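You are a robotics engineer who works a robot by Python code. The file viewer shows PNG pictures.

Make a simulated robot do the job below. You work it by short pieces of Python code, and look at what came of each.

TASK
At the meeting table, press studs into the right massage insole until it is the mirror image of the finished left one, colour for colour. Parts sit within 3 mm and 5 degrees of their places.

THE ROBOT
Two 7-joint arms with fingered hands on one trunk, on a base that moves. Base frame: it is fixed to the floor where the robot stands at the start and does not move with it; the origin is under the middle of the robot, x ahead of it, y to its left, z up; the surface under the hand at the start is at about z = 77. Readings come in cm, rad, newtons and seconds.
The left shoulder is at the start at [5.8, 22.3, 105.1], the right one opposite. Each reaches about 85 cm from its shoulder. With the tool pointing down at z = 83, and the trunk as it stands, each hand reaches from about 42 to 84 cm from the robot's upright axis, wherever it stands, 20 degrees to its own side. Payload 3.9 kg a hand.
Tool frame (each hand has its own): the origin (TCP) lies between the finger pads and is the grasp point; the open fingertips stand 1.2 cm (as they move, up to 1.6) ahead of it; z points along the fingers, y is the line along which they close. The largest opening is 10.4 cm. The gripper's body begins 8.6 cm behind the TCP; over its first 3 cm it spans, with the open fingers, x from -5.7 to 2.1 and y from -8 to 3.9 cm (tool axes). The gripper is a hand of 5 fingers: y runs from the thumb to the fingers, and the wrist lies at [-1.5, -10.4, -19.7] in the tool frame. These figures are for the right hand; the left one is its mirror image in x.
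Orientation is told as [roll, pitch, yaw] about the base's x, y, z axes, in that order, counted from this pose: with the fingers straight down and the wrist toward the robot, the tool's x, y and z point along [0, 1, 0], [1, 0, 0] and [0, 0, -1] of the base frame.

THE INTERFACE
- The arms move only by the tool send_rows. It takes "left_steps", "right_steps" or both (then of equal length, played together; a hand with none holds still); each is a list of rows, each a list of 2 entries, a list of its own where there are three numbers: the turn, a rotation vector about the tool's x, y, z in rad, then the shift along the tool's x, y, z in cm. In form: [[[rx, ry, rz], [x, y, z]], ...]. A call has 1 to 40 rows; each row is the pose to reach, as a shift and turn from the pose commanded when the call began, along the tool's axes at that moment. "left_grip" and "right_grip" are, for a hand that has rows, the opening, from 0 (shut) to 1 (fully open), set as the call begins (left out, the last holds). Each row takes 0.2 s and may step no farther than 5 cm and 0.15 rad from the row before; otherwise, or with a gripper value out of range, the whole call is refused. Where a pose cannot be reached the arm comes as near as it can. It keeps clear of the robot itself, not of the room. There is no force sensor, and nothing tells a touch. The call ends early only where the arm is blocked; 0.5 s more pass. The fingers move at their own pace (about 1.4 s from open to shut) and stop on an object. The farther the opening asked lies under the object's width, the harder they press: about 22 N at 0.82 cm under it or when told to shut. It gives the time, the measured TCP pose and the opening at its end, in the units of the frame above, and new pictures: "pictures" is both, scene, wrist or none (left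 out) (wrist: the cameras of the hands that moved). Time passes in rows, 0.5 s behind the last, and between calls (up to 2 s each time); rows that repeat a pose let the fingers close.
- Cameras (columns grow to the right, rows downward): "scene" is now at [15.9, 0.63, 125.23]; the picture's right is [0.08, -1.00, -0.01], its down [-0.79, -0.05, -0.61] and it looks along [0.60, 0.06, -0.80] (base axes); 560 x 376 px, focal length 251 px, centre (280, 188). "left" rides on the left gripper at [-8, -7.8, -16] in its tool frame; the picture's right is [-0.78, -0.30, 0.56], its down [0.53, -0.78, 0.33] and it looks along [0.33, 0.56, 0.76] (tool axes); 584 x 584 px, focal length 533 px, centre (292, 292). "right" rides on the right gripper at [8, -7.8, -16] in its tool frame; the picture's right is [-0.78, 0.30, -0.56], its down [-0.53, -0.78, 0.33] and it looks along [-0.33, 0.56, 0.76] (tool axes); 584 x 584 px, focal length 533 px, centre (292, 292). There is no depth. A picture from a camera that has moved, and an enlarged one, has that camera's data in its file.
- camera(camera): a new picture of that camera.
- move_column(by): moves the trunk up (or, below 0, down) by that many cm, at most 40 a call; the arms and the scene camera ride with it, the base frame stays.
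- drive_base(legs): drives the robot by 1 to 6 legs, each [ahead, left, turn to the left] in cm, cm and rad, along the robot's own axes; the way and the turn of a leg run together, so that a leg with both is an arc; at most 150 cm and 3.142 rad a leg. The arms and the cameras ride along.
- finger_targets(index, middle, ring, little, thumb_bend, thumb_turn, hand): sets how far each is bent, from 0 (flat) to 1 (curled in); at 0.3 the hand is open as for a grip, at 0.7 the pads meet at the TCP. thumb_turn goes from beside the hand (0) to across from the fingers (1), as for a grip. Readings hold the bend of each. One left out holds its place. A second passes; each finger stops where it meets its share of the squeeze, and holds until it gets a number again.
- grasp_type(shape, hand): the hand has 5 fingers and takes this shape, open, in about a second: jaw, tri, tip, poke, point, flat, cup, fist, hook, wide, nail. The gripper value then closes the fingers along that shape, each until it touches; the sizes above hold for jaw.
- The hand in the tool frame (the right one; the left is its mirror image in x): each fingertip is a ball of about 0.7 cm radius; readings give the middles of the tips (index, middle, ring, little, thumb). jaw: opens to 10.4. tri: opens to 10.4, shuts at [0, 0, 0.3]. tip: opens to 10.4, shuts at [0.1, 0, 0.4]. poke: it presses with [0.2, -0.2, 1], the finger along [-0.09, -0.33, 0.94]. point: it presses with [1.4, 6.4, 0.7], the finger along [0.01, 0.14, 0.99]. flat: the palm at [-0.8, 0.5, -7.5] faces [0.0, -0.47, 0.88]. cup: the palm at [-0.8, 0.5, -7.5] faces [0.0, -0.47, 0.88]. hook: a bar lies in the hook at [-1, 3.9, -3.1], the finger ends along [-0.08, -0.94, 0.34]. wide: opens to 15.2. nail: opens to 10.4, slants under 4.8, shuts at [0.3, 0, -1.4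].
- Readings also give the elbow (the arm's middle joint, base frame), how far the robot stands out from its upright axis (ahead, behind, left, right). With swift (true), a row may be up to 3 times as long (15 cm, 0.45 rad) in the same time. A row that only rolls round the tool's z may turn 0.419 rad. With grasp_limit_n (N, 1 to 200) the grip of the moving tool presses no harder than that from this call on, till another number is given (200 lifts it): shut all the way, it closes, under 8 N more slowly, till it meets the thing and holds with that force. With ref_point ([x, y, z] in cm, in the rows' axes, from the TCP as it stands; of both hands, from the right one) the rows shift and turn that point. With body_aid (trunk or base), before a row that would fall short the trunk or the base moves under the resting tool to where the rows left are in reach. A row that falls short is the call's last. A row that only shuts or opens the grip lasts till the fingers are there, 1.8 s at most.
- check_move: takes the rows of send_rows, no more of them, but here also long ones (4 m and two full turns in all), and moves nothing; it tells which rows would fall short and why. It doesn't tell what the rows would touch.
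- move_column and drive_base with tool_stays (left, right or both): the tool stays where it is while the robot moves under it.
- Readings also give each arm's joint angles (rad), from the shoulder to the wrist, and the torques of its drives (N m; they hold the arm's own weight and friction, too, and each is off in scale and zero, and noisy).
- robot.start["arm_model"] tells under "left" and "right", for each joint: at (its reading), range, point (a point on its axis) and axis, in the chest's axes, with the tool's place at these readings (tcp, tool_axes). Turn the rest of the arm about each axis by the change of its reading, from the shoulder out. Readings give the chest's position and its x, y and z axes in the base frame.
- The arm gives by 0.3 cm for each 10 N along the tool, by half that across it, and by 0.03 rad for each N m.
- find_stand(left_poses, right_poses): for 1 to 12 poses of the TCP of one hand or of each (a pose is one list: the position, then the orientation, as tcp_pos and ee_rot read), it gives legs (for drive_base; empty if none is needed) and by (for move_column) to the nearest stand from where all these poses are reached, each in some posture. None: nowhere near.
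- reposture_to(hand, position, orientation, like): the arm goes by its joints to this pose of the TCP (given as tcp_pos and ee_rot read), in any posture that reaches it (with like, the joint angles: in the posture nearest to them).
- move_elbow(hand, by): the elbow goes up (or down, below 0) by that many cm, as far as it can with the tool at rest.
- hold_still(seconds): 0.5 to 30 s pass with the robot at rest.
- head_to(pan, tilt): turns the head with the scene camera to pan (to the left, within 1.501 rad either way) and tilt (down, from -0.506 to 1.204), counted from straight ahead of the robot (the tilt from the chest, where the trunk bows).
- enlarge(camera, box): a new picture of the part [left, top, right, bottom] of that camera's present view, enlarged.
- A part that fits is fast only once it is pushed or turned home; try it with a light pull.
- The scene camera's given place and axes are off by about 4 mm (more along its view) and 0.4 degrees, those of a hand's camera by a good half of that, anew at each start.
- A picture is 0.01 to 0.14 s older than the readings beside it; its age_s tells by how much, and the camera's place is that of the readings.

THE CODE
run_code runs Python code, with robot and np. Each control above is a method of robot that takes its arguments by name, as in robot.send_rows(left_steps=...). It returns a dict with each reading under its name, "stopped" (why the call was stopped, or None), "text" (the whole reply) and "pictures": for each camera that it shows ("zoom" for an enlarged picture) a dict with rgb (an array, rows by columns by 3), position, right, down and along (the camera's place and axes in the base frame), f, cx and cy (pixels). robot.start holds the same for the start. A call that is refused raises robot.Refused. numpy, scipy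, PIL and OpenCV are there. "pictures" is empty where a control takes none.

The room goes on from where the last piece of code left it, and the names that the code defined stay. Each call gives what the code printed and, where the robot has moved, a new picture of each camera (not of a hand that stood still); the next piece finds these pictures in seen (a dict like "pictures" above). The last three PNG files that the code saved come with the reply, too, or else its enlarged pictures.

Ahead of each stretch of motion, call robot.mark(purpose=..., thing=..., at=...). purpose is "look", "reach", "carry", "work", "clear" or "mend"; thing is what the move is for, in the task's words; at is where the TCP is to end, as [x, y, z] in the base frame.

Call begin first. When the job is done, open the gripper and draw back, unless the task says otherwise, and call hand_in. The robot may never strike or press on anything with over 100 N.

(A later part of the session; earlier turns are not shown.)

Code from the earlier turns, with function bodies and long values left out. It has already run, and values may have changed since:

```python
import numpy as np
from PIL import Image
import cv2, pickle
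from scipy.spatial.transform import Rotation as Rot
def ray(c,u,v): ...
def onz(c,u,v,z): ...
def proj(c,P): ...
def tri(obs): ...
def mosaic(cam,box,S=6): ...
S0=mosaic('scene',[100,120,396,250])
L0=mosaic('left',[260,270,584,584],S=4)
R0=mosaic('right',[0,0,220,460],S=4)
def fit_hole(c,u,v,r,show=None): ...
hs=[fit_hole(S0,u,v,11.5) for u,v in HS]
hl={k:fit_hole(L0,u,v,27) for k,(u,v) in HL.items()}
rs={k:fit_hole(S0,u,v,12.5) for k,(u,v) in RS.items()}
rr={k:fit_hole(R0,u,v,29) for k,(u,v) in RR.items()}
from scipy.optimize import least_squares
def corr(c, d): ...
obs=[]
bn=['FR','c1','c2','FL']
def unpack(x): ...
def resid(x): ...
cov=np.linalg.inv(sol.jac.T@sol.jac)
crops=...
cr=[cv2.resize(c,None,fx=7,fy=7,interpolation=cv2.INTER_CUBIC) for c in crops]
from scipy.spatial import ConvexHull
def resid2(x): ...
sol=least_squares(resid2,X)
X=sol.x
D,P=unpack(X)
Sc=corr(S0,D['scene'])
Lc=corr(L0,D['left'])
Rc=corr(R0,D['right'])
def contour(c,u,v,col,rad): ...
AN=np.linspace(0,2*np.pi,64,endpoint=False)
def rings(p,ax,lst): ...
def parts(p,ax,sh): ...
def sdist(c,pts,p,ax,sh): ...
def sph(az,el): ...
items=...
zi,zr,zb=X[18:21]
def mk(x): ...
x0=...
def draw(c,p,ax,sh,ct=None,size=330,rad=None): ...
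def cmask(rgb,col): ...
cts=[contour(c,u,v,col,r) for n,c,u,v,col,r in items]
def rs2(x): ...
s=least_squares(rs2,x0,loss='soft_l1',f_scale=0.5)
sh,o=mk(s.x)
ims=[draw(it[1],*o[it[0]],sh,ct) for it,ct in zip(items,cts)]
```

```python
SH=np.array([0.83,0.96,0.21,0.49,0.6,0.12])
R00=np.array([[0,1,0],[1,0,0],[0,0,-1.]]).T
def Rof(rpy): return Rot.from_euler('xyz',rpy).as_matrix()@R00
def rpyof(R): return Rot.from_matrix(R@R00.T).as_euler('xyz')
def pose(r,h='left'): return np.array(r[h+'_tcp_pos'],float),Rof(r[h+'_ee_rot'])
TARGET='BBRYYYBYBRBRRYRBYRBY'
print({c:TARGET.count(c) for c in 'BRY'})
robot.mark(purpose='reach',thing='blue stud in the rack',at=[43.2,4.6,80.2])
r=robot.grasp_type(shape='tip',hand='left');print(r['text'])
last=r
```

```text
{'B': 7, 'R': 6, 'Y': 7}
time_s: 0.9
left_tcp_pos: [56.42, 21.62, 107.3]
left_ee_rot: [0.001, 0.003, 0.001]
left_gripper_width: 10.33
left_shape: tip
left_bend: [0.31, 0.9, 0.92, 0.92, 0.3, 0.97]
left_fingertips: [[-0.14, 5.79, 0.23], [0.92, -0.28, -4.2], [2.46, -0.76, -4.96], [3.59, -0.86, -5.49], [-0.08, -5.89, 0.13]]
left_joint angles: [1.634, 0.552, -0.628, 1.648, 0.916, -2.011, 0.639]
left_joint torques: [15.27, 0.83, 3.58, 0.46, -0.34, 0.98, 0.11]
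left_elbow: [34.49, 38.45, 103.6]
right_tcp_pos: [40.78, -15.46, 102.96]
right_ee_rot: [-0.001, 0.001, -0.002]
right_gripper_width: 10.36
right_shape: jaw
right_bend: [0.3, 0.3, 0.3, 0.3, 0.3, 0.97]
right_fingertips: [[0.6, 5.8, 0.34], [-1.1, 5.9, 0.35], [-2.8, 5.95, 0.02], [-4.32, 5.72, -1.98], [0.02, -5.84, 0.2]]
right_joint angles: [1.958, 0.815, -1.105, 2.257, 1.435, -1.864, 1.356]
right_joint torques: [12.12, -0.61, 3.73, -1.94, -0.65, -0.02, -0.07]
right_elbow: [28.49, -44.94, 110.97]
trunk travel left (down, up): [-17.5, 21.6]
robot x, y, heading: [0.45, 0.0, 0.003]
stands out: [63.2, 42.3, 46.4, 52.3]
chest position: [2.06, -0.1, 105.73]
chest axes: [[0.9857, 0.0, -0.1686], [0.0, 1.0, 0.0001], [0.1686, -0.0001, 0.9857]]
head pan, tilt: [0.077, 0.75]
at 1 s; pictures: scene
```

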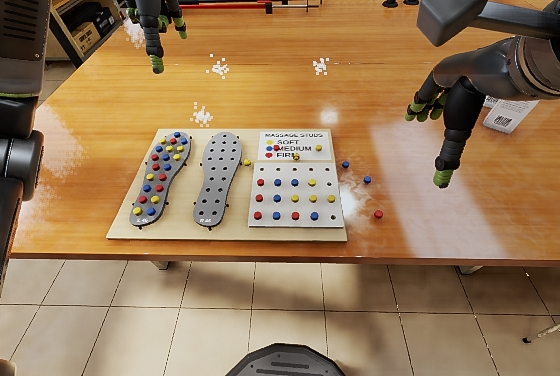

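```python
from scipy.spatial.transform import Slerp
CMD={'left':(np.array([56.42,21.62,107.3]),Rof([0.001,0.003,0.001])),'right':(np.array([40.77,-15.45,102.97]),Rof([-0.001,0.001,-0.002]))}
def rows_of(poses,h):
    p0,R0_=CMD[h]
    return [[Rot.from_matrix(R0_.T@R).as_rotvec().round(5).tolist(),(R0_.T@(p-p0)).round(4).tolist()] for p,R in poses]
def line(a,b,step=4.0,rstep=0.12,ease=True,n=None):
    (p0,Ra),(p1,Rb)=a,b
    rv=Rot.from_matrix(Ra.T@Rb).as_rotvec();k=1.25 if ease else 1
    n=n or max(1,int(np.ceil(k*max(np.linalg.norm(p1-p0)/step,np.linalg.norm(rv)/rstep)-1e-6)))
    out=[]
    for i in range(1,n+1):
        t=i/n
        if ease:t=0.5*t+0.5*(3*t*t-2*t**3)
        out.append((p0+(p1-p0)*t,Ra@Rot.from_rotvec(rv*t).as_matrix()))
    return out
LOG=[]
def go(poses,h='left',grip=None,**kw):
    global last
    a={h+'_steps':rows_of(poses,h)}
    if grip is not None:a[h+'_grip']=float(grip)
    r=robot.send_rows(**a,**kw);last=r
    CMD[h]=(np.array(poses[-1][0],float),poses[-1][1])
    p,R=pose(r,h)
    print('t',r['time_s'],'tcp',p,'err',(p-CMD[h][0]).round(2),'rot',r[h+'_ee_rot'],'rerr',Rot.from_matrix(R@CMD[h][1].T).as_rotvec().round(3),'w',r[h+'_gripper_width'],'tips',r[h+'_fingertips'][0],r[h+'_fingertips'][4],'STOP' if r['stopped'] else '',r['stopped'] or '')
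    LOG.append(r['text'])
    return r
def chk(poses,h='left'):
    r=robot.check_move(**{h+'_steps':rows_of(poses,h)});print(r['text'])
YAW=np.radians(-42);RY=Rof([0,0,YAW])
tgt=(np.r_[P[('r',(1,1))][:2],83.5],RY)
path=line(CMD['left'],tgt);print(len(path),tgt[0]);chk(path)
for pp in ([68,20.7,80],[43,18,80],[44,-15,79],[64,-5,80]):
    chk([(np.array(pp,float),RY)])
```

```text
10 [52.18528612  5.00923626 83.5       ]
every row is in reach
left fingertips at the last pose, as now bent (base frame): [[56.5, 1.0, 83.3], [52.6, 5.9, 87.8], [53.3, 7.4, 88.6], [54.0, 8.3, 89.1], [47.9, 9.0, 83.4]]
every row is in reach
left fingertips at the last pose, as now bent (base frame): [[72.3, 16.7, 79.8], [68.4, 21.6, 84.3], [69.1, 23.1, 85.1], [69.8, 24.0, 85.6], [63.7, 24.6, 79.9]]
every row is in reach
left fingertips at the last pose, as now bent (base frame): [[47.3, 14.0, 79.8], [43.4, 18.9, 84.2], [44.1, 20.4, 85.0], [44.8, 21.3, 85.5], [38.7, 22.0, 79.8]]
every row is in reach
left fingertips at the last pose, as now bent (base frame): [[48.3, -19.0, 78.8], [44.4, -14.1, 83.3], [45.1, -12.6, 84.1], [45.8, -11.7, 84.6], [39.7, -11.1, 78.9]]
every row is in reach
left fingertips at the last pose, as now bent (base frame): [[68.3, -9.0, 79.8], [64.4, -4.1, 84.3], [65.1, -2.6, 85.1], [65.8, -1.7, 85.6], [59.7, -1.1, 79.9]]
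at 1 s; pictures: scene
```

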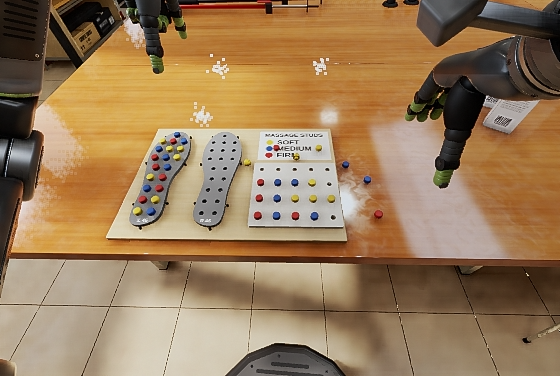

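```python
robot.mark(purpose='reach',thing='blue stud in the rack',at=[52.2,5.0,80.1])
r=go(path,grip=0.27);print(r['text'])
L1=mosaic('left',[0,0,584,584],S=3);L1['tcp']=pose(r);L1['r']=r
Image.fromarray(L1['rgb']).save('L1.png')
```

```text
t 4.2 tcp [52.19  5.05 83.82] err [0.   0.04 0.32] rot [-0.001, 0.004, -0.734] rerr [ 0.002  0.004 -0.001] w 2.72 tips [-0.02, 2.14, 0.36] [-0.03, -2.16, 0.28]  
time_s: 4.2
left_tcp_pos: [52.19, 5.05, 83.82]
left_ee_rot: [-0.001, 0.004, -0.734]
left_gripper_width: 2.72
left_shape: tip
left_bend: [0.59, 0.93, 0.95, 0.96, 0.6, 1.0]
left_fingertips: [[-0.02, 2.14, 0.36], [0.92, -0.27, -4.74], [2.5, -0.65, -5.48], [3.71, -0.87, -6.22], [-0.03, -2.16, 0.28]]
left_joint angles: [1.222, 0.531, -0.955, 1.873, 0.979, -1.395, 0.361]
left_joint torques: [14.15, 0.87, 4.67, 2.27, -0.23, 0.97, 0.17]
left_elbow: [31.67, 37.48, 91.74]
right_tcp_pos: [40.78, -15.49, 102.96]
right_ee_rot: [-0.001, 0.001, -0.002]
right_gripper_width: 10.36
right_shape: jaw
right_bend: [0.3, 0.3, 0.3, 0.3, 0.3, 0.97]
right_fingertips: [[0.6, 5.8, 0.34], [-1.1, 5.9, 0.35], [-2.8, 5.95, 0.02], [-4.32, 5.72, -1.98], [0.02, -5.84, 0.2]]
right_joint angles: [1.957, 0.815, -1.107, 2.257, 1.433, -1.862, 1.356]
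right_joint torques: [12.29, -0.29, 4.3, -1.82, -0.68, -0.01, -0.11]
right_elbow: [28.73, -44.68, 111.2]
left joints allow a turn about the tool's z of: [3.142, -2.618]
trunk travel left (down, up): [-17.5, 21.6]
robot x, y, heading: [0.45, 0.0, 0.003]
stands out: [58.1, 42.3, 45.0, 52.4]
chest position: [2.03, -0.13, 105.78]
chest axes: [[0.9858, 0.0001, -0.1678], [0.0, 1.0, 0.0004], [0.1678, -0.0004, 0.9858]]
head pan, tilt: [0.077, 0.75]
at 4 s; pictures: scene, left, L1.png
```

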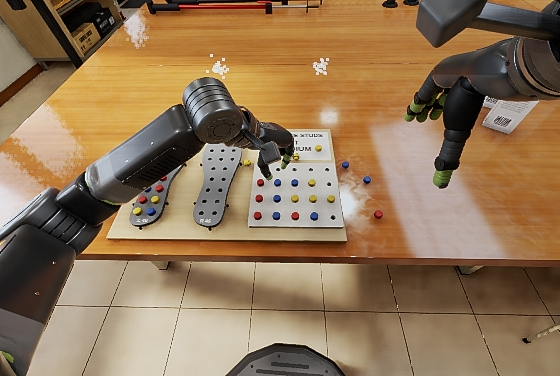

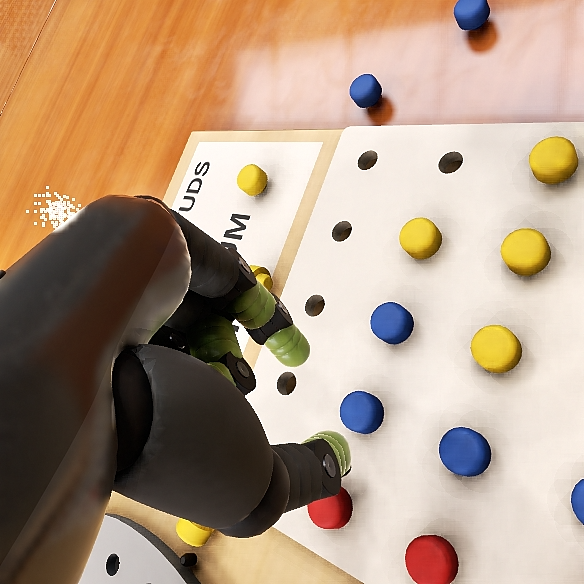

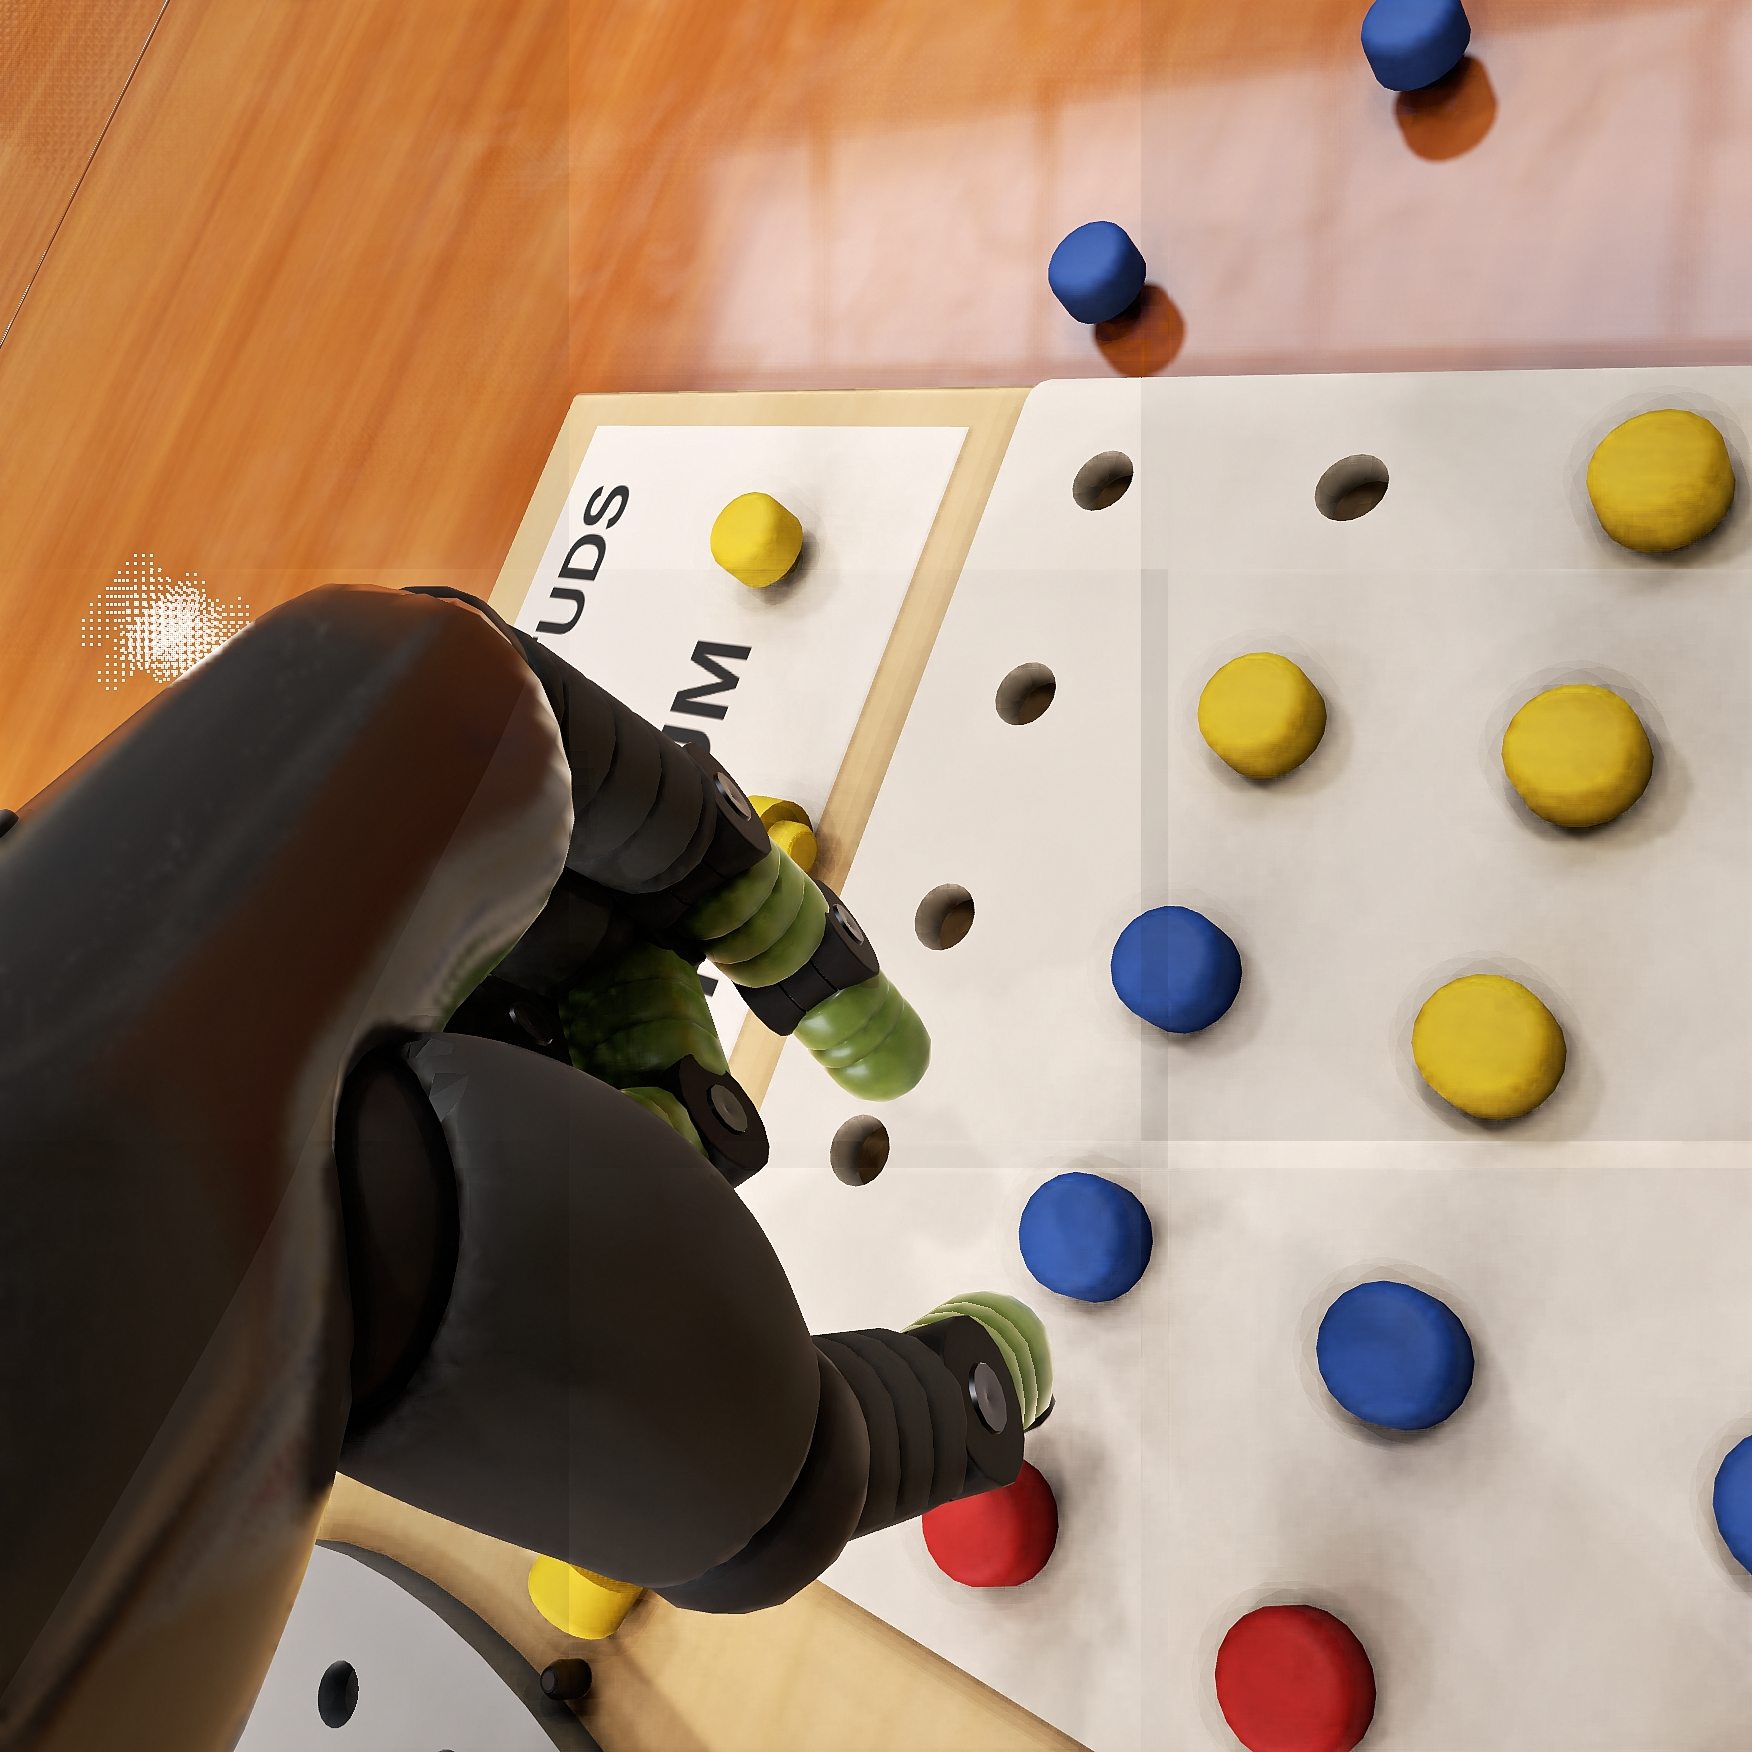

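```python
def add_holes(cn,c,keys,view):
    cc=corr(c,D[cn]);out=[]
    for k in keys:
        uv=proj(cc,P[k]);rad=(0.52 if k[0]=='h' else 0.57)*c['f']/np.dot(P[k]-cc['position'],cc['along'])*0.92
        q,e,pts=fit_hole(c,*uv,rad)
        # unbiased centre: circle on the plane
        w=np.array([onz(cc,*t,P[k][2])[:2] for t in pts]);A=np.c_[2*w,np.ones(len(w))];s_=np.linalg.lstsq(A,(w**2).sum(1),rcond=None)[0]
        rr_=np.sqrt(s_[2]+s_[0]**2+s_[1]**2);sd=np.std(np.linalg.norm(w-s_[:2],axis=1))
        q=proj(cc,np.r_[s_[:2],P[k][2]])
        print(k,'d',round(2*rr_,3),'sd',round(sd,3),'off',(s_[:2]-P[k][:2]).round(2))
        if sd<0.012: out.append((cn,c,k,q,0.5))
    return out
obs+=add_holes('left',L1,[('r',(0,1)),('r',(0,2)),('r',(0,3)),('r',(0,4)),('r',(1,4)),('h',9)],1)
for nm,b in [('FR',(576,395)),('c1',(597,426)),('c2',(969,427))]: obs.append(('left',L1,('b',nm),np.array(b),2))
p1,R1=L1['tcp']
tip=p1+R1@np.array([-0.02,2.14,0.36]);th=p1+R1@np.array([-0.03,-2.16,0.28])
im=L1['rgb'].copy()
for q in (tip,th):
    uv=proj(L1,q);rad=0.7*L1['f']/np.linalg.norm(q-L1['position']);print(uv,rad)
    cv2.circle(im,tuple(np.round((uv-0.5)*16).astype(int)),int(rad*16),(255,0,0),1,cv2.LINE_AA,4)
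Image.fromarray(cv2.resize(im[900:1500,700:1200],None,fx=2,fy=2,interpolation=cv2.INTER_CUBIC)).save('c.png')
print(R1.T@(L1['position']-p1),R1.T@L1['right'],R1.T@L1['down'],R1.T@L1['along'])
```

```text
('r', (0, 1)) d 1.15 sd 0.003 off [ 0.07 -0.08]
('r', (0, 2)) d 1.149 sd 0.004 off [ 0.06 -0.1 ]
('r', (0, 3)) d 1.147 sd 0.003 off [ 0.05 -0.11]
('r', (0, 4)) d 1.149 sd 0.004 off [ 0.04 -0.12]
('r', (1, 4)) d 1.149 sd 0.003 off [ 0.02 -0.11]
('h', 9) d 1.906 sd 0.177 off [-0.02  0.04]
[ 880.49942475 1038.2056933 ] 53.89823717399201
[ 989.29514354 1350.77412565] 58.80467308038959
[ -8.04897827  -7.69960622 -16.06128927] [-0.77481937 -0.29503017  0.55915968] [ 0.53507979 -0.77699088  0.3315757 ] [0.33659662 0.55609701 0.75984548]
at 4 s; pictures: c.png
```

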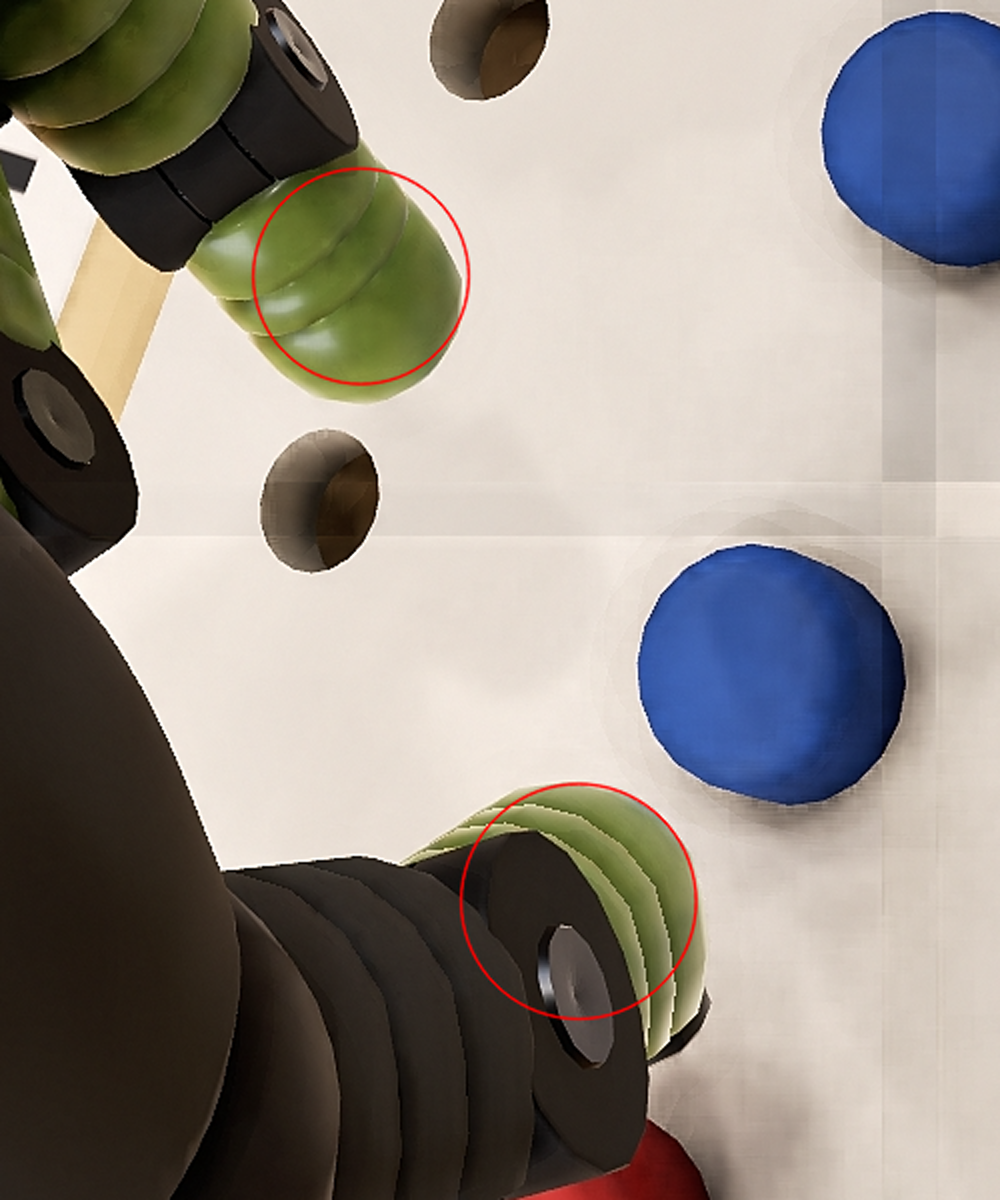

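```python
def views(): 
    v=[]
    for o_ in obs:
        if not any(o_[1] is w for w in v): v.append(o_[1])
    return v
def runBA(verbose=True):
    global X,D,P,zi,zr,zb,NU
    V=views();vi=[[i for i,w in enumerate(V) if w is o_[1]][0] for o_ in obs];cnv=[[o_[0] for o_ in obs if o_[1] is w][0] for w in V]
    def f(x):
        D_,P_=unpack(x[:74]);nu=x[74:].reshape(-1,6);r=[]
        cs=[corr(w,D_[cnv[i]]+nu[i]) for i,w in enumerate(V)]
        for (cn,c,pn,uv,s),i in zip(obs,vi): r+=list((proj(cs[i],P_[pn])-uv)/s)
        for cn,sp,sr in [('scene',[.3,.3,.5],0.35),('left',[.17,.17,.25],0.2),('right',[.17,.17,.25],0.2)]:
            r+=list(D_[cn][:3]/sp)+list(D_[cn][3:]/np.radians(sr))
        r+=list((nu/np.array([.03]*3+[.0012]*3)).ravel())
        r+=[(x[24]-4.5)/0.02,(x[25]-4.0)/0.02]
        return np.array(r)
    s=least_squares(f,np.r_[X[:74],np.zeros(6*len(V))],x_scale='jac');X=s.x[:74];NU=s.x[74:].reshape(-1,6)
    D,P=unpack(X);zi,zr,zb=X[18:21];cov=np.linalg.inv(s.jac.T@s.jac)
    if verbose:
        print('cost',s.cost,len(s.fun));print({k:(v[:3].round(2),np.degrees(v[3:]).round(2)) for k,v in D.items()})
        print(X[18:26].round(3),np.sqrt(np.diag(cov))[18:28].round(3));print(NU.round(3))
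runBA()
Sc=corr(S0,D['scene']+NU[0]);L1c=corr(L1,D['left'])
UP=np.array([0,0,1.])
def fit_up(c,u,v,col,z,rad,freez=False,sh=None):
    sh=SH if sh is None else sh
    ct=contour(c,u,v,col,rad);p0=onz(c,u,v,z+0.45)
    f=lambda x:sdist(c,ct,np.r_[x[:2],x[2] if freez else z],UP,sh)
    s=least_squares(f,np.r_[p0[:2],z] if freez else p0[:2],loss='cauchy',f_scale=0.7)
    return (s.x if freez else np.r_[s.x,z]),np.median(np.abs(s.fun)),ct
its=[('b',1085,1237),('b',1176,969),('b',1395,1355),('y',1262,715),('y',1578,756),('y',1489,1046),('y',1661,480)]
cts=[contour(L1c,u,v,col,100) for col,u,v in its]
def f(x):
    sh=np.r_[x[:3],SH[3:]]
    return np.concatenate([sdist(L1c,ct,np.r_[x[3+2*i:5+2*i],zr],UP,sh) for i,ct in enumerate(cts)])
s=least_squares(f,np.r_[SH[:3],np.concatenate([onz(L1c,u,v,zr+.45)[:2] for _,u,v in its])],loss='cauchy',f_scale=0.7)
print(s.x.round(3),np.median(abs(s.fun)))
print([P[('r',k)].round(2) for k in [(1,1),(1,2),(2,1),(1,3),(2,3),(2,2),(2,4)]])
sh=np.r_[s.x[:3],SH[3:]]
ims=[draw(L1c,np.r_[s.x[3+2*i:5+2*i],zr],UP,sh,cts[i]) for i in range(6)]
Image.fromarray(np.vstack([np.hstack(ims[i:i+3]) for i in (0,3)])).save('c.png')
for q in (tip,th):print(proj(L1c,q))
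```

```text
cost 5.34925273331242 168
{'scene': (array([-0.37,  0.13,  0.07]), array([ 0.12, -0.11,  0.47])), 'left': (array([ 0.01, -0.01,  0.17]), array([ 0.05,  0.07, -0.12])), 'right': (array([ 0.13,  0.09, -0.14]), array([ 0.11,  0.01, -0.12]))}
[7.9287e+01 7.9098e+01 7.8318e+01 5.6422e+01 9.1490e+00 4.6000e-02
 4.4890e+00 3.9910e+00] [0.21  0.18  0.199 0.11  0.125 0.002 0.011 0.011 0.186 0.125]
[[-0.004  0.001  0.     0.    -0.     0.   ]
 [-0.001 -0.004 -0.002  0.     0.     0.   ]
 [ 0.004  0.003 -0.002  0.     0.    -0.   ]
 [ 0.001  0.004  0.004 -0.     0.    -0.   ]]
[ 0.829  1.12   0.345 52.136  4.955 52.317  0.968 47.645  4.753 52.496
 -3.021 48.004 -3.219 47.821  0.769 48.186 -7.208] 0.3435255014274219
[array([52.12,  4.95, 79.1 ]), array([52.31,  0.97, 79.1 ]), array([47.64,  4.75, 79.1 ]), array([52.49, -3.02, 79.1 ]), array([48.01, -3.23, 79.1 ]), array([47.82,  0.76, 79.1 ]), array([48.19, -7.21, 79.1 ])]
[ 877.73332799 1041.96535183]
[ 986.81069418 1358.02847534]
at 4 s; pictures: c.png
```

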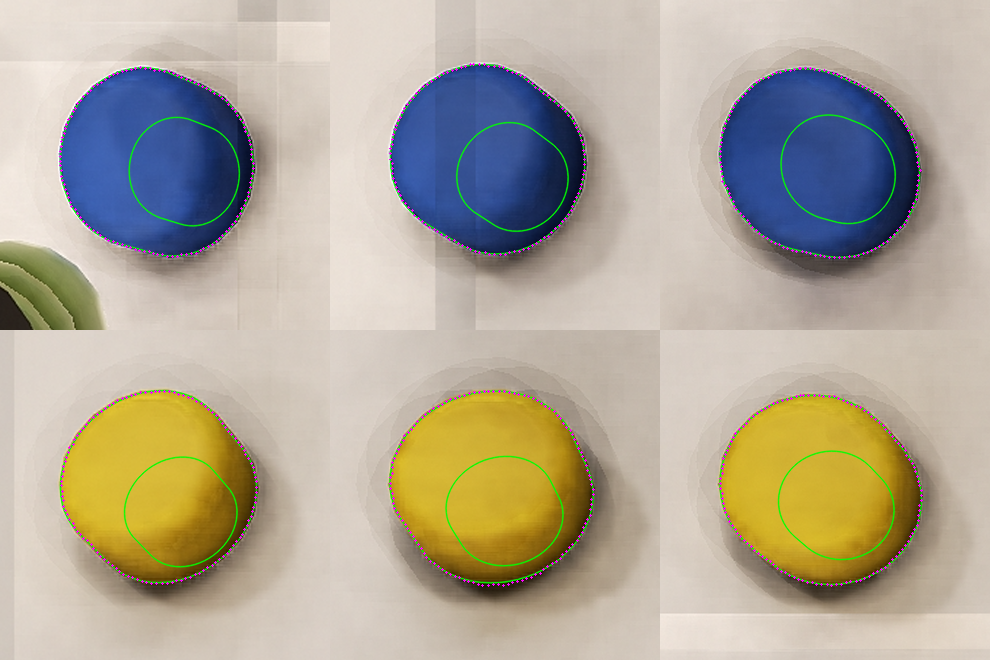

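```python
def snap(Pw,S=6,cam='left',save=None):
    # enlarged view centred on a world point
    c=robot.camera(camera=cam)['pictures'][cam];W,H=c['rgb'].shape[1::-1]
    uv=proj(corr(c,D[cam]),Pw);tw,th=W/S,H/S
    l=float(np.clip(uv[0]-tw/2,0,W-tw));t=float(np.clip(uv[1]-th/2,0,H-th))
    z=robot.enlarge(camera=cam,box=[l,t,l+tw,t+th])['pictures']['zoom']
    o=corr(z,D[cam]);o['raw']=z
    return o
def show(ims,name='c.png',cols=3):
    hh=max(i.shape[0] for i in ims);ww=max(i.shape[1] for i in ims)
    ims=[np.pad(i,((0,hh-i.shape[0]),(0,ww-i.shape[1]),(0,0))) for i in ims]
    cols=min(cols,len(ims))
    while len(ims)%cols:ims.append(np.zeros_like(ims[0]))
    Image.fromarray(np.vstack([np.hstack(ims[i:i+cols]) for i in range(0,len(ims),cols)])).save(name)
OFF=np.array([0,0.04,0.3])
g=np.array([52.13,4.95,80.25])
r=go([(g-OFF+[0,0,1.6],RY),(g-OFF+[0,0,0.5],RY),(g-OFF,RY)])
print(r['left_joint torques'])
a=snap(g-[0,0,0.6],S=3);b=snap(g-[0,0,0.6],cam='scene')
show([a['rgb'],b['rgb']])
```

```text
t 5.1 tcp [52.15  4.96 80.33] err [0.02 0.05 0.38] rot [-0.001, 0.004, -0.734] rerr [ 0.002  0.004 -0.001] w 2.73 tips [-0.02, 2.14, 0.36] [-0.03, -2.16, 0.28]  
[12.7, 1.32, 4.16, 2.39, -0.2, 0.71, 0.08]
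at 5 s; pictures: scene, left, c.png
```

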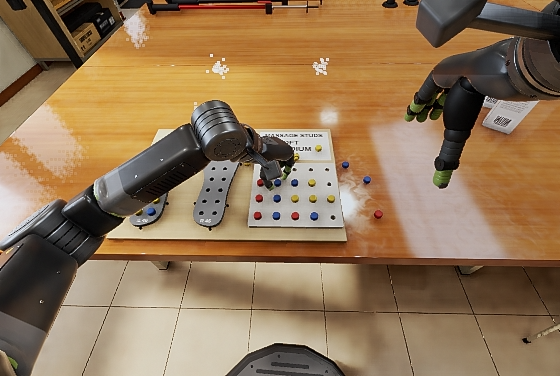

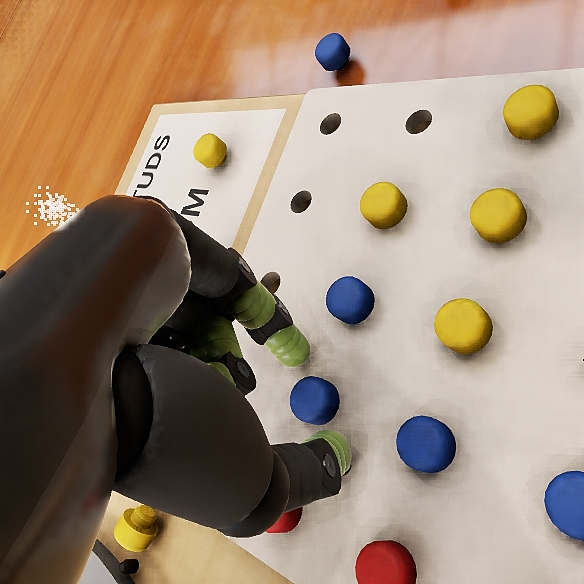

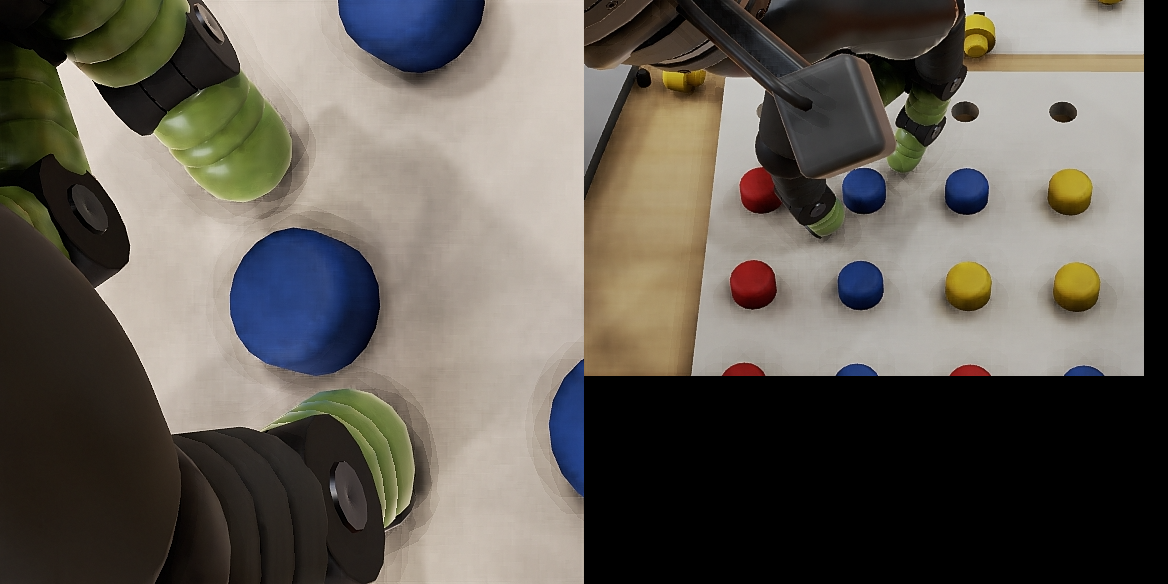

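```python
L2=mosaic('left',[0,0,584,584],S=3);L2['tcp']=pose(r)
obs+=add_holes('left',L2,[('r',(0,3)),('r',(0,4)),('r',(1,4))],2)
runBA()
p1,R1=pose(r)
tip=p1+R1@np.array([-0.02,2.14,0.36]);th=p1+R1@np.array([-0.03,-2.16,0.28])
b=snap(g-[0,0,0.6],cam='scene');a=snap(th,S=6);a2=snap(tip,S=6)
def circ(c,pts,k=1):
    im=cv2.resize(c['rgb'],None,fx=k,fy=k,interpolation=cv2.INTER_CUBIC)
    for q,rad in pts:
        uv=proj(c,q)*k;rp=k*rad*c['f']/np.dot(q-c['position'],c['along'])
        cv2.circle(im,tuple(np.round((uv-0.5)*16).astype(int)),int(rp*16),(255,0,0),1,cv2.LINE_AA,4)
    return im
im=circ(b,[(tip,.7),(th,.7)],k=4)
for k in [(0,2),(0,3)]:
    uv=proj(b,P[('r',k)])*4;cv2.drawMarker(im,tuple(uv.astype(int)),(0,255,0))
show([im[350:1050,800:1700],circ(a,[(th,.7)]),circ(a2,[(tip,.7)])],cols=2)
```

```text
('r', (0, 3)) d 1.139 sd 0.003 off [-0.11  0.07]
('r', (0, 4)) d 1.138 sd 0.003 off [-0.11  0.08]
('r', (1, 4)) d 1.138 sd 0.003 off [-0.1   0.09]
cost 6.931225902869524 180
{'scene': (array([-0.37,  0.15,  0.08]), array([ 0.12, -0.12,  0.48])), 'left': (array([-0.02, -0.04,  0.2 ]), array([ 0.03,  0.07, -0.12])), 'right': (array([ 0.12,  0.09, -0.12]), array([ 0.1 ,  0.  , -0.11]))}
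[7.9221e+01 7.9049e+01 7.8247e+01 5.6446e+01 9.1620e+00 4.6000e-02
 4.4930e+00 3.9940e+00] [0.205 0.176 0.194 0.105 0.123 0.002 0.011 0.01  0.179 0.122]
[[-0.004  0.001  0.     0.    -0.     0.   ]
 [-0.002 -0.003 -0.001  0.    -0.     0.   ]
 [ 0.004  0.003 -0.002  0.     0.    -0.   ]
 [ 0.017  0.023  0.002 -0.001  0.001 -0.   ]
 [-0.016 -0.021  0.002  0.001 -0.    -0.   ]]
at 5 s; pictures: c.png
```

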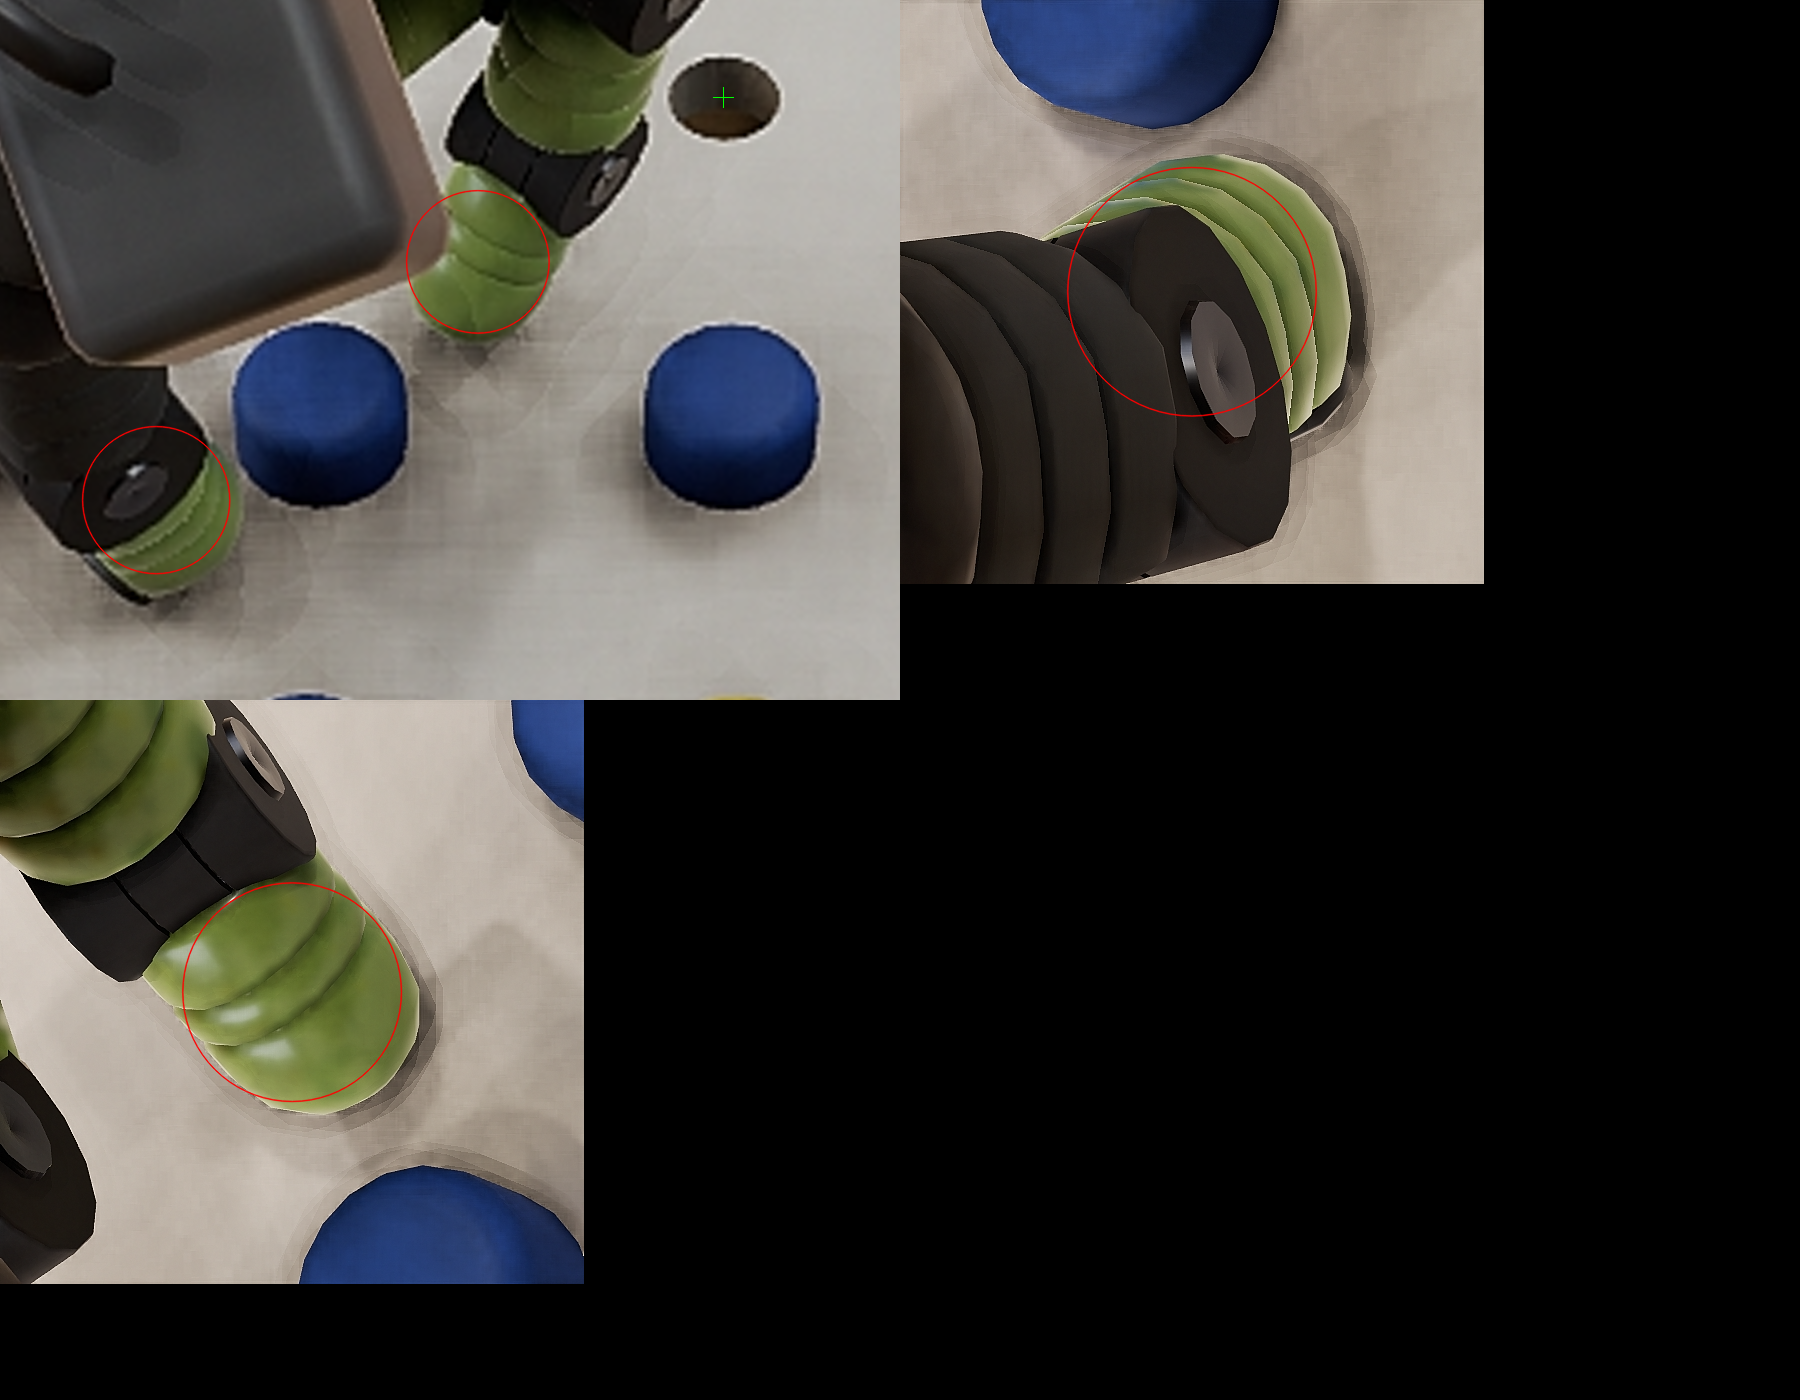

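```python
r=go([CMD['left']],grip=0.0,grasp_limit_n=10)
print(r['left_joint torques'],r['left_bend'])
a=snap(g-[0,0,0.6],S=4);b=snap(g-[0,0,0.6],cam='scene')
ims=[a['rgb'],b['rgb']]
if 1.2<r['left_gripper_width']<1.9:
    robot.mark(purpose='carry',thing='blue stud to the toe hole of the right insole',at=[68.0,20.7,80.4])
    p0=CMD['left'][0]
    r=go([(p0+[0,0,0.8],RY),(p0+[0,0,1.8],RY),(p0+[0,0,3.0],RY)])
    print(r['left_joint torques'])
    q=pose(r)[0]-[0,0,0.8]
    a=snap(q,S=4);b=snap(q,cam='scene');ims+=[a['rgb'],b['rgb']]
show(ims,cols=2)
```

```text
t 5.8 tcp [52.34  4.89 80.36] err [ 0.21 -0.02  0.41] rot [0.002, -0.004, -0.733] rerr [-0.001 -0.004  0.   ] w 0.66 tips [-0.06, 1.45, 0.59] [0.01, -1.35, 0.45]  
[10.89, 2.44, 3.45, 2.34, -0.18, 0.13, 0.07] [0.62, 0.93, 0.95, 0.96, 0.66, 1.0]
at 6 s; pictures: scene, left, c.png
```

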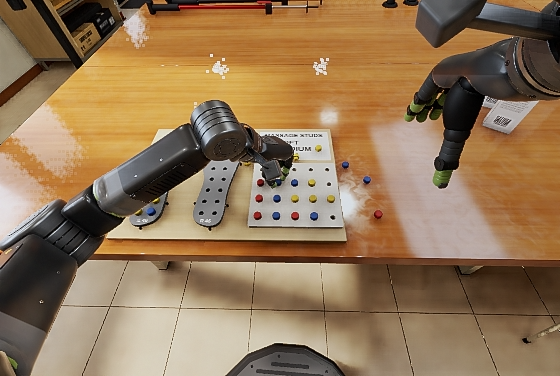

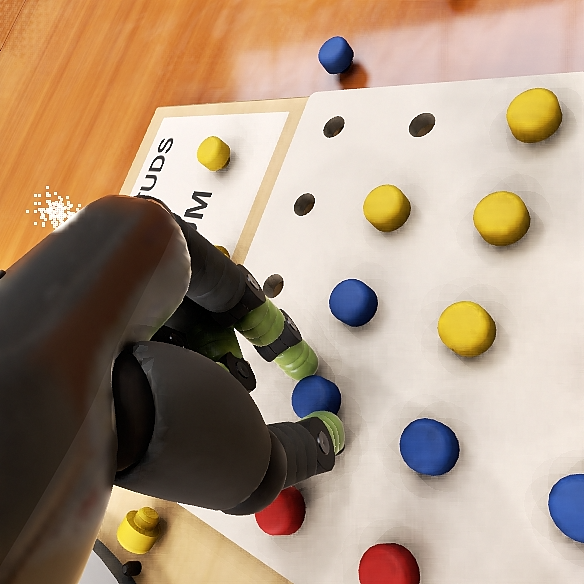

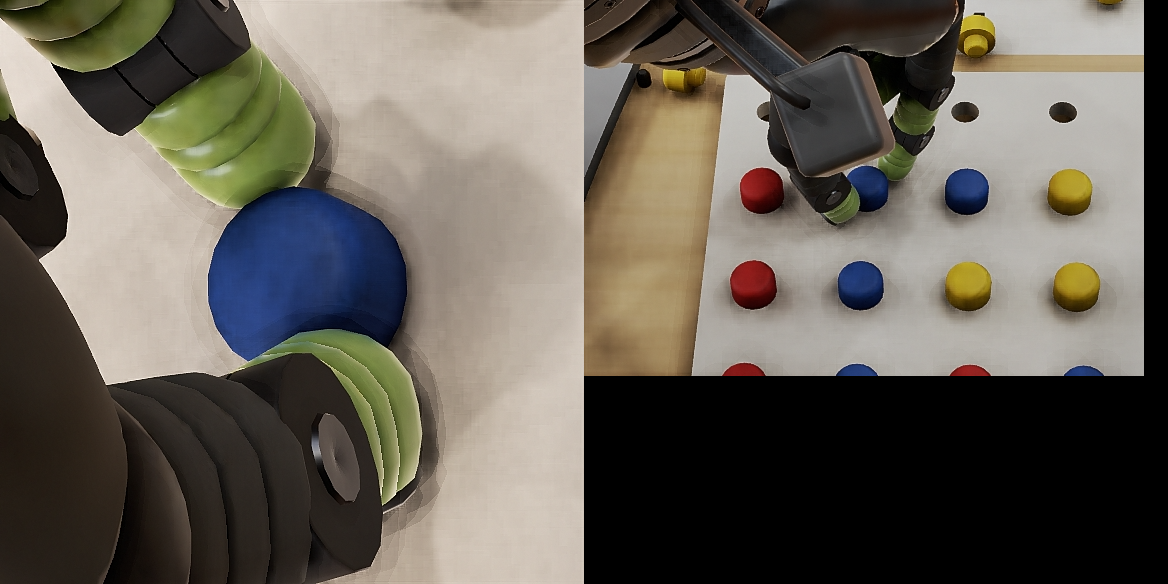

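```python
robot.mark(purpose='carry',thing='blue stud to the toe hole of the right insole',at=[68.0,20.7,80.4])
p0=CMD['left'][0]
r=go([(p0+[0,0,0.6],RY),(p0+[0,0,1.5],RY),(p0+[0,0,2.8],RY)])
print(r['left_joint torques'],r['left_bend'])
q=pose(r)[0]-[0,0,0.8]
a=snap(q,S=4);b=snap(q,cam='scene')
show([a['rgb'],cv2.resize(b['rgb'][40:332,150:442],None,fx=2,fy=2,interpolation=cv2.INTER_CUBIC)],cols=2)
```

```text
t 7.0 tcp [52.04  4.98 82.92] err [-0.09  0.07  0.17] rot [-0.001, 0.0, -0.734] rerr [-0.001  0.001 -0.001] w 0.54 tips [-0.17, 0.38, 0.27] [0.04, -0.59, 0.07]  
[13.77, 0.98, 4.83, 2.44, -0.25, 1.13, 0.17] [0.71, 0.98, 1.0, 1.0, 0.67, 1.0]
at 7 s; pictures: scene, left, c.png
```

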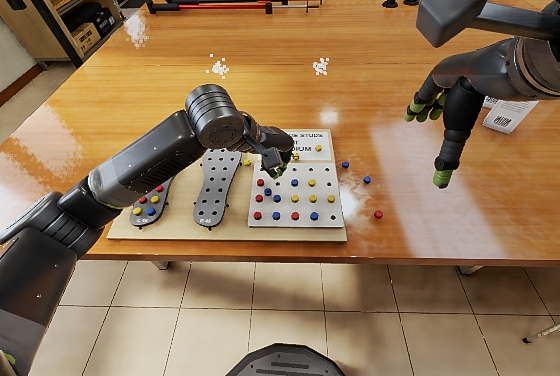

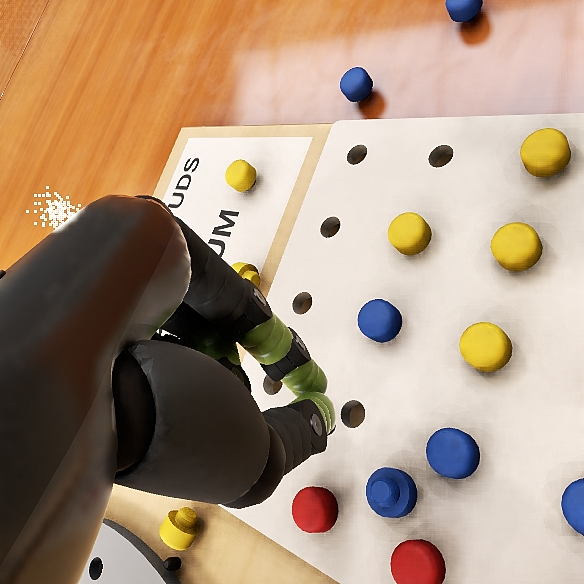

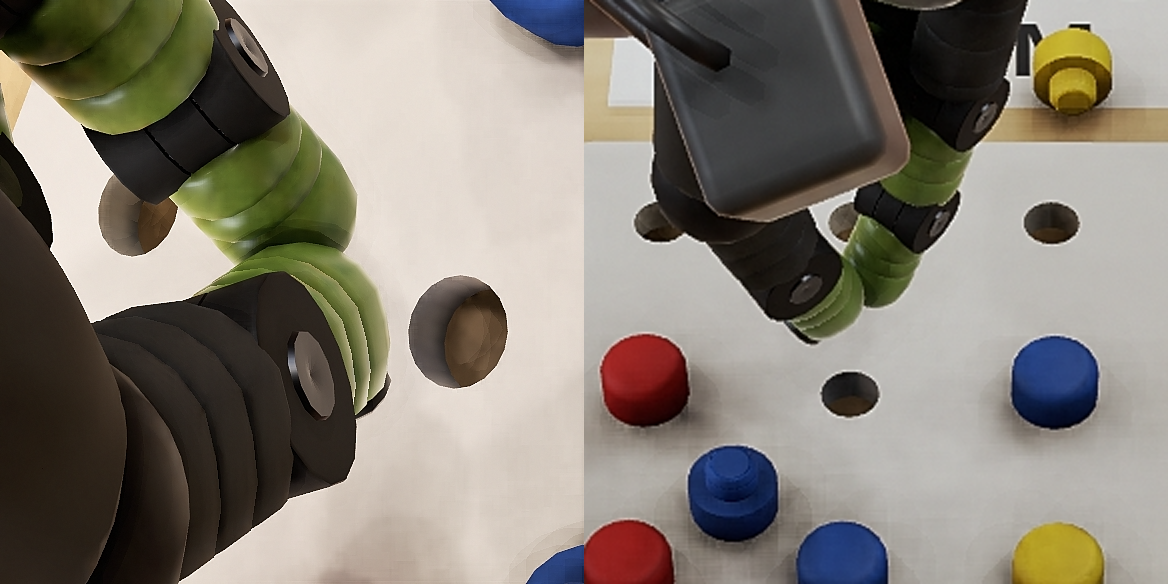

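```python
robot.mark(purpose='mend',thing='change to the nail pinch for the next blue stud in the rack',at=[52.3,1.0,82.5])
r=robot.grasp_type(shape='nail',hand='left');print(r['left_fingertips'],r['left_tcp_pos'])
OFF=np.array([-0.04,0.05,0.25])
robot.mark(purpose='reach',thing='blue stud in the rack',at=[52.3,1.0,79.5])
g=np.r_[P[('r',(1,2))][:2],82.0]
r=go(line(CMD['left'],(g-OFF,RY),n=4),grip=0.26)
print(r['left_joint torques'],r['left_bend'],r['left_fingertips'])
q=pose(r)[0]
a=snap(q,S=2);b=snap(q,cam='scene')
show([a['rgb'],cv2.resize(b['rgb'][40:332,150:442],None,fx=2,fy=2,interpolation=cv2.INTER_CUBIC)],cols=2)
```

```text
[[0.06, 5.68, 0.35], [0.86, -0.35, -4.69], [2.5, -0.75, -5.61], [3.57, -0.79, -6.23], [0.04, -5.76, 0.13]] [52.13, 4.93, 82.84]
t 9.3 tcp [52.28  0.99 81.99] err [-0.09  0.06  0.24] rot [0.001, 0.0, -0.734] rerr [ 0.001 -0.001 -0.001] w 3.27 tips [-0.13, 2.21, -1.38] [-0.17, -2.32, -1.55]  
[13.78, 1.19, 4.96, 3.55, -0.32, 1.12, 0.17] [0.7, 0.93, 0.95, 0.96, 0.45, 1.0] [[-0.13, 2.21, -1.38], [0.86, -0.35, -4.69], [2.5, -0.75, -5.61], [3.57, -0.79, -6.23], [-0.17, -2.32, -1.55]]
at 9 s; pictures: scene, left, c.png
```

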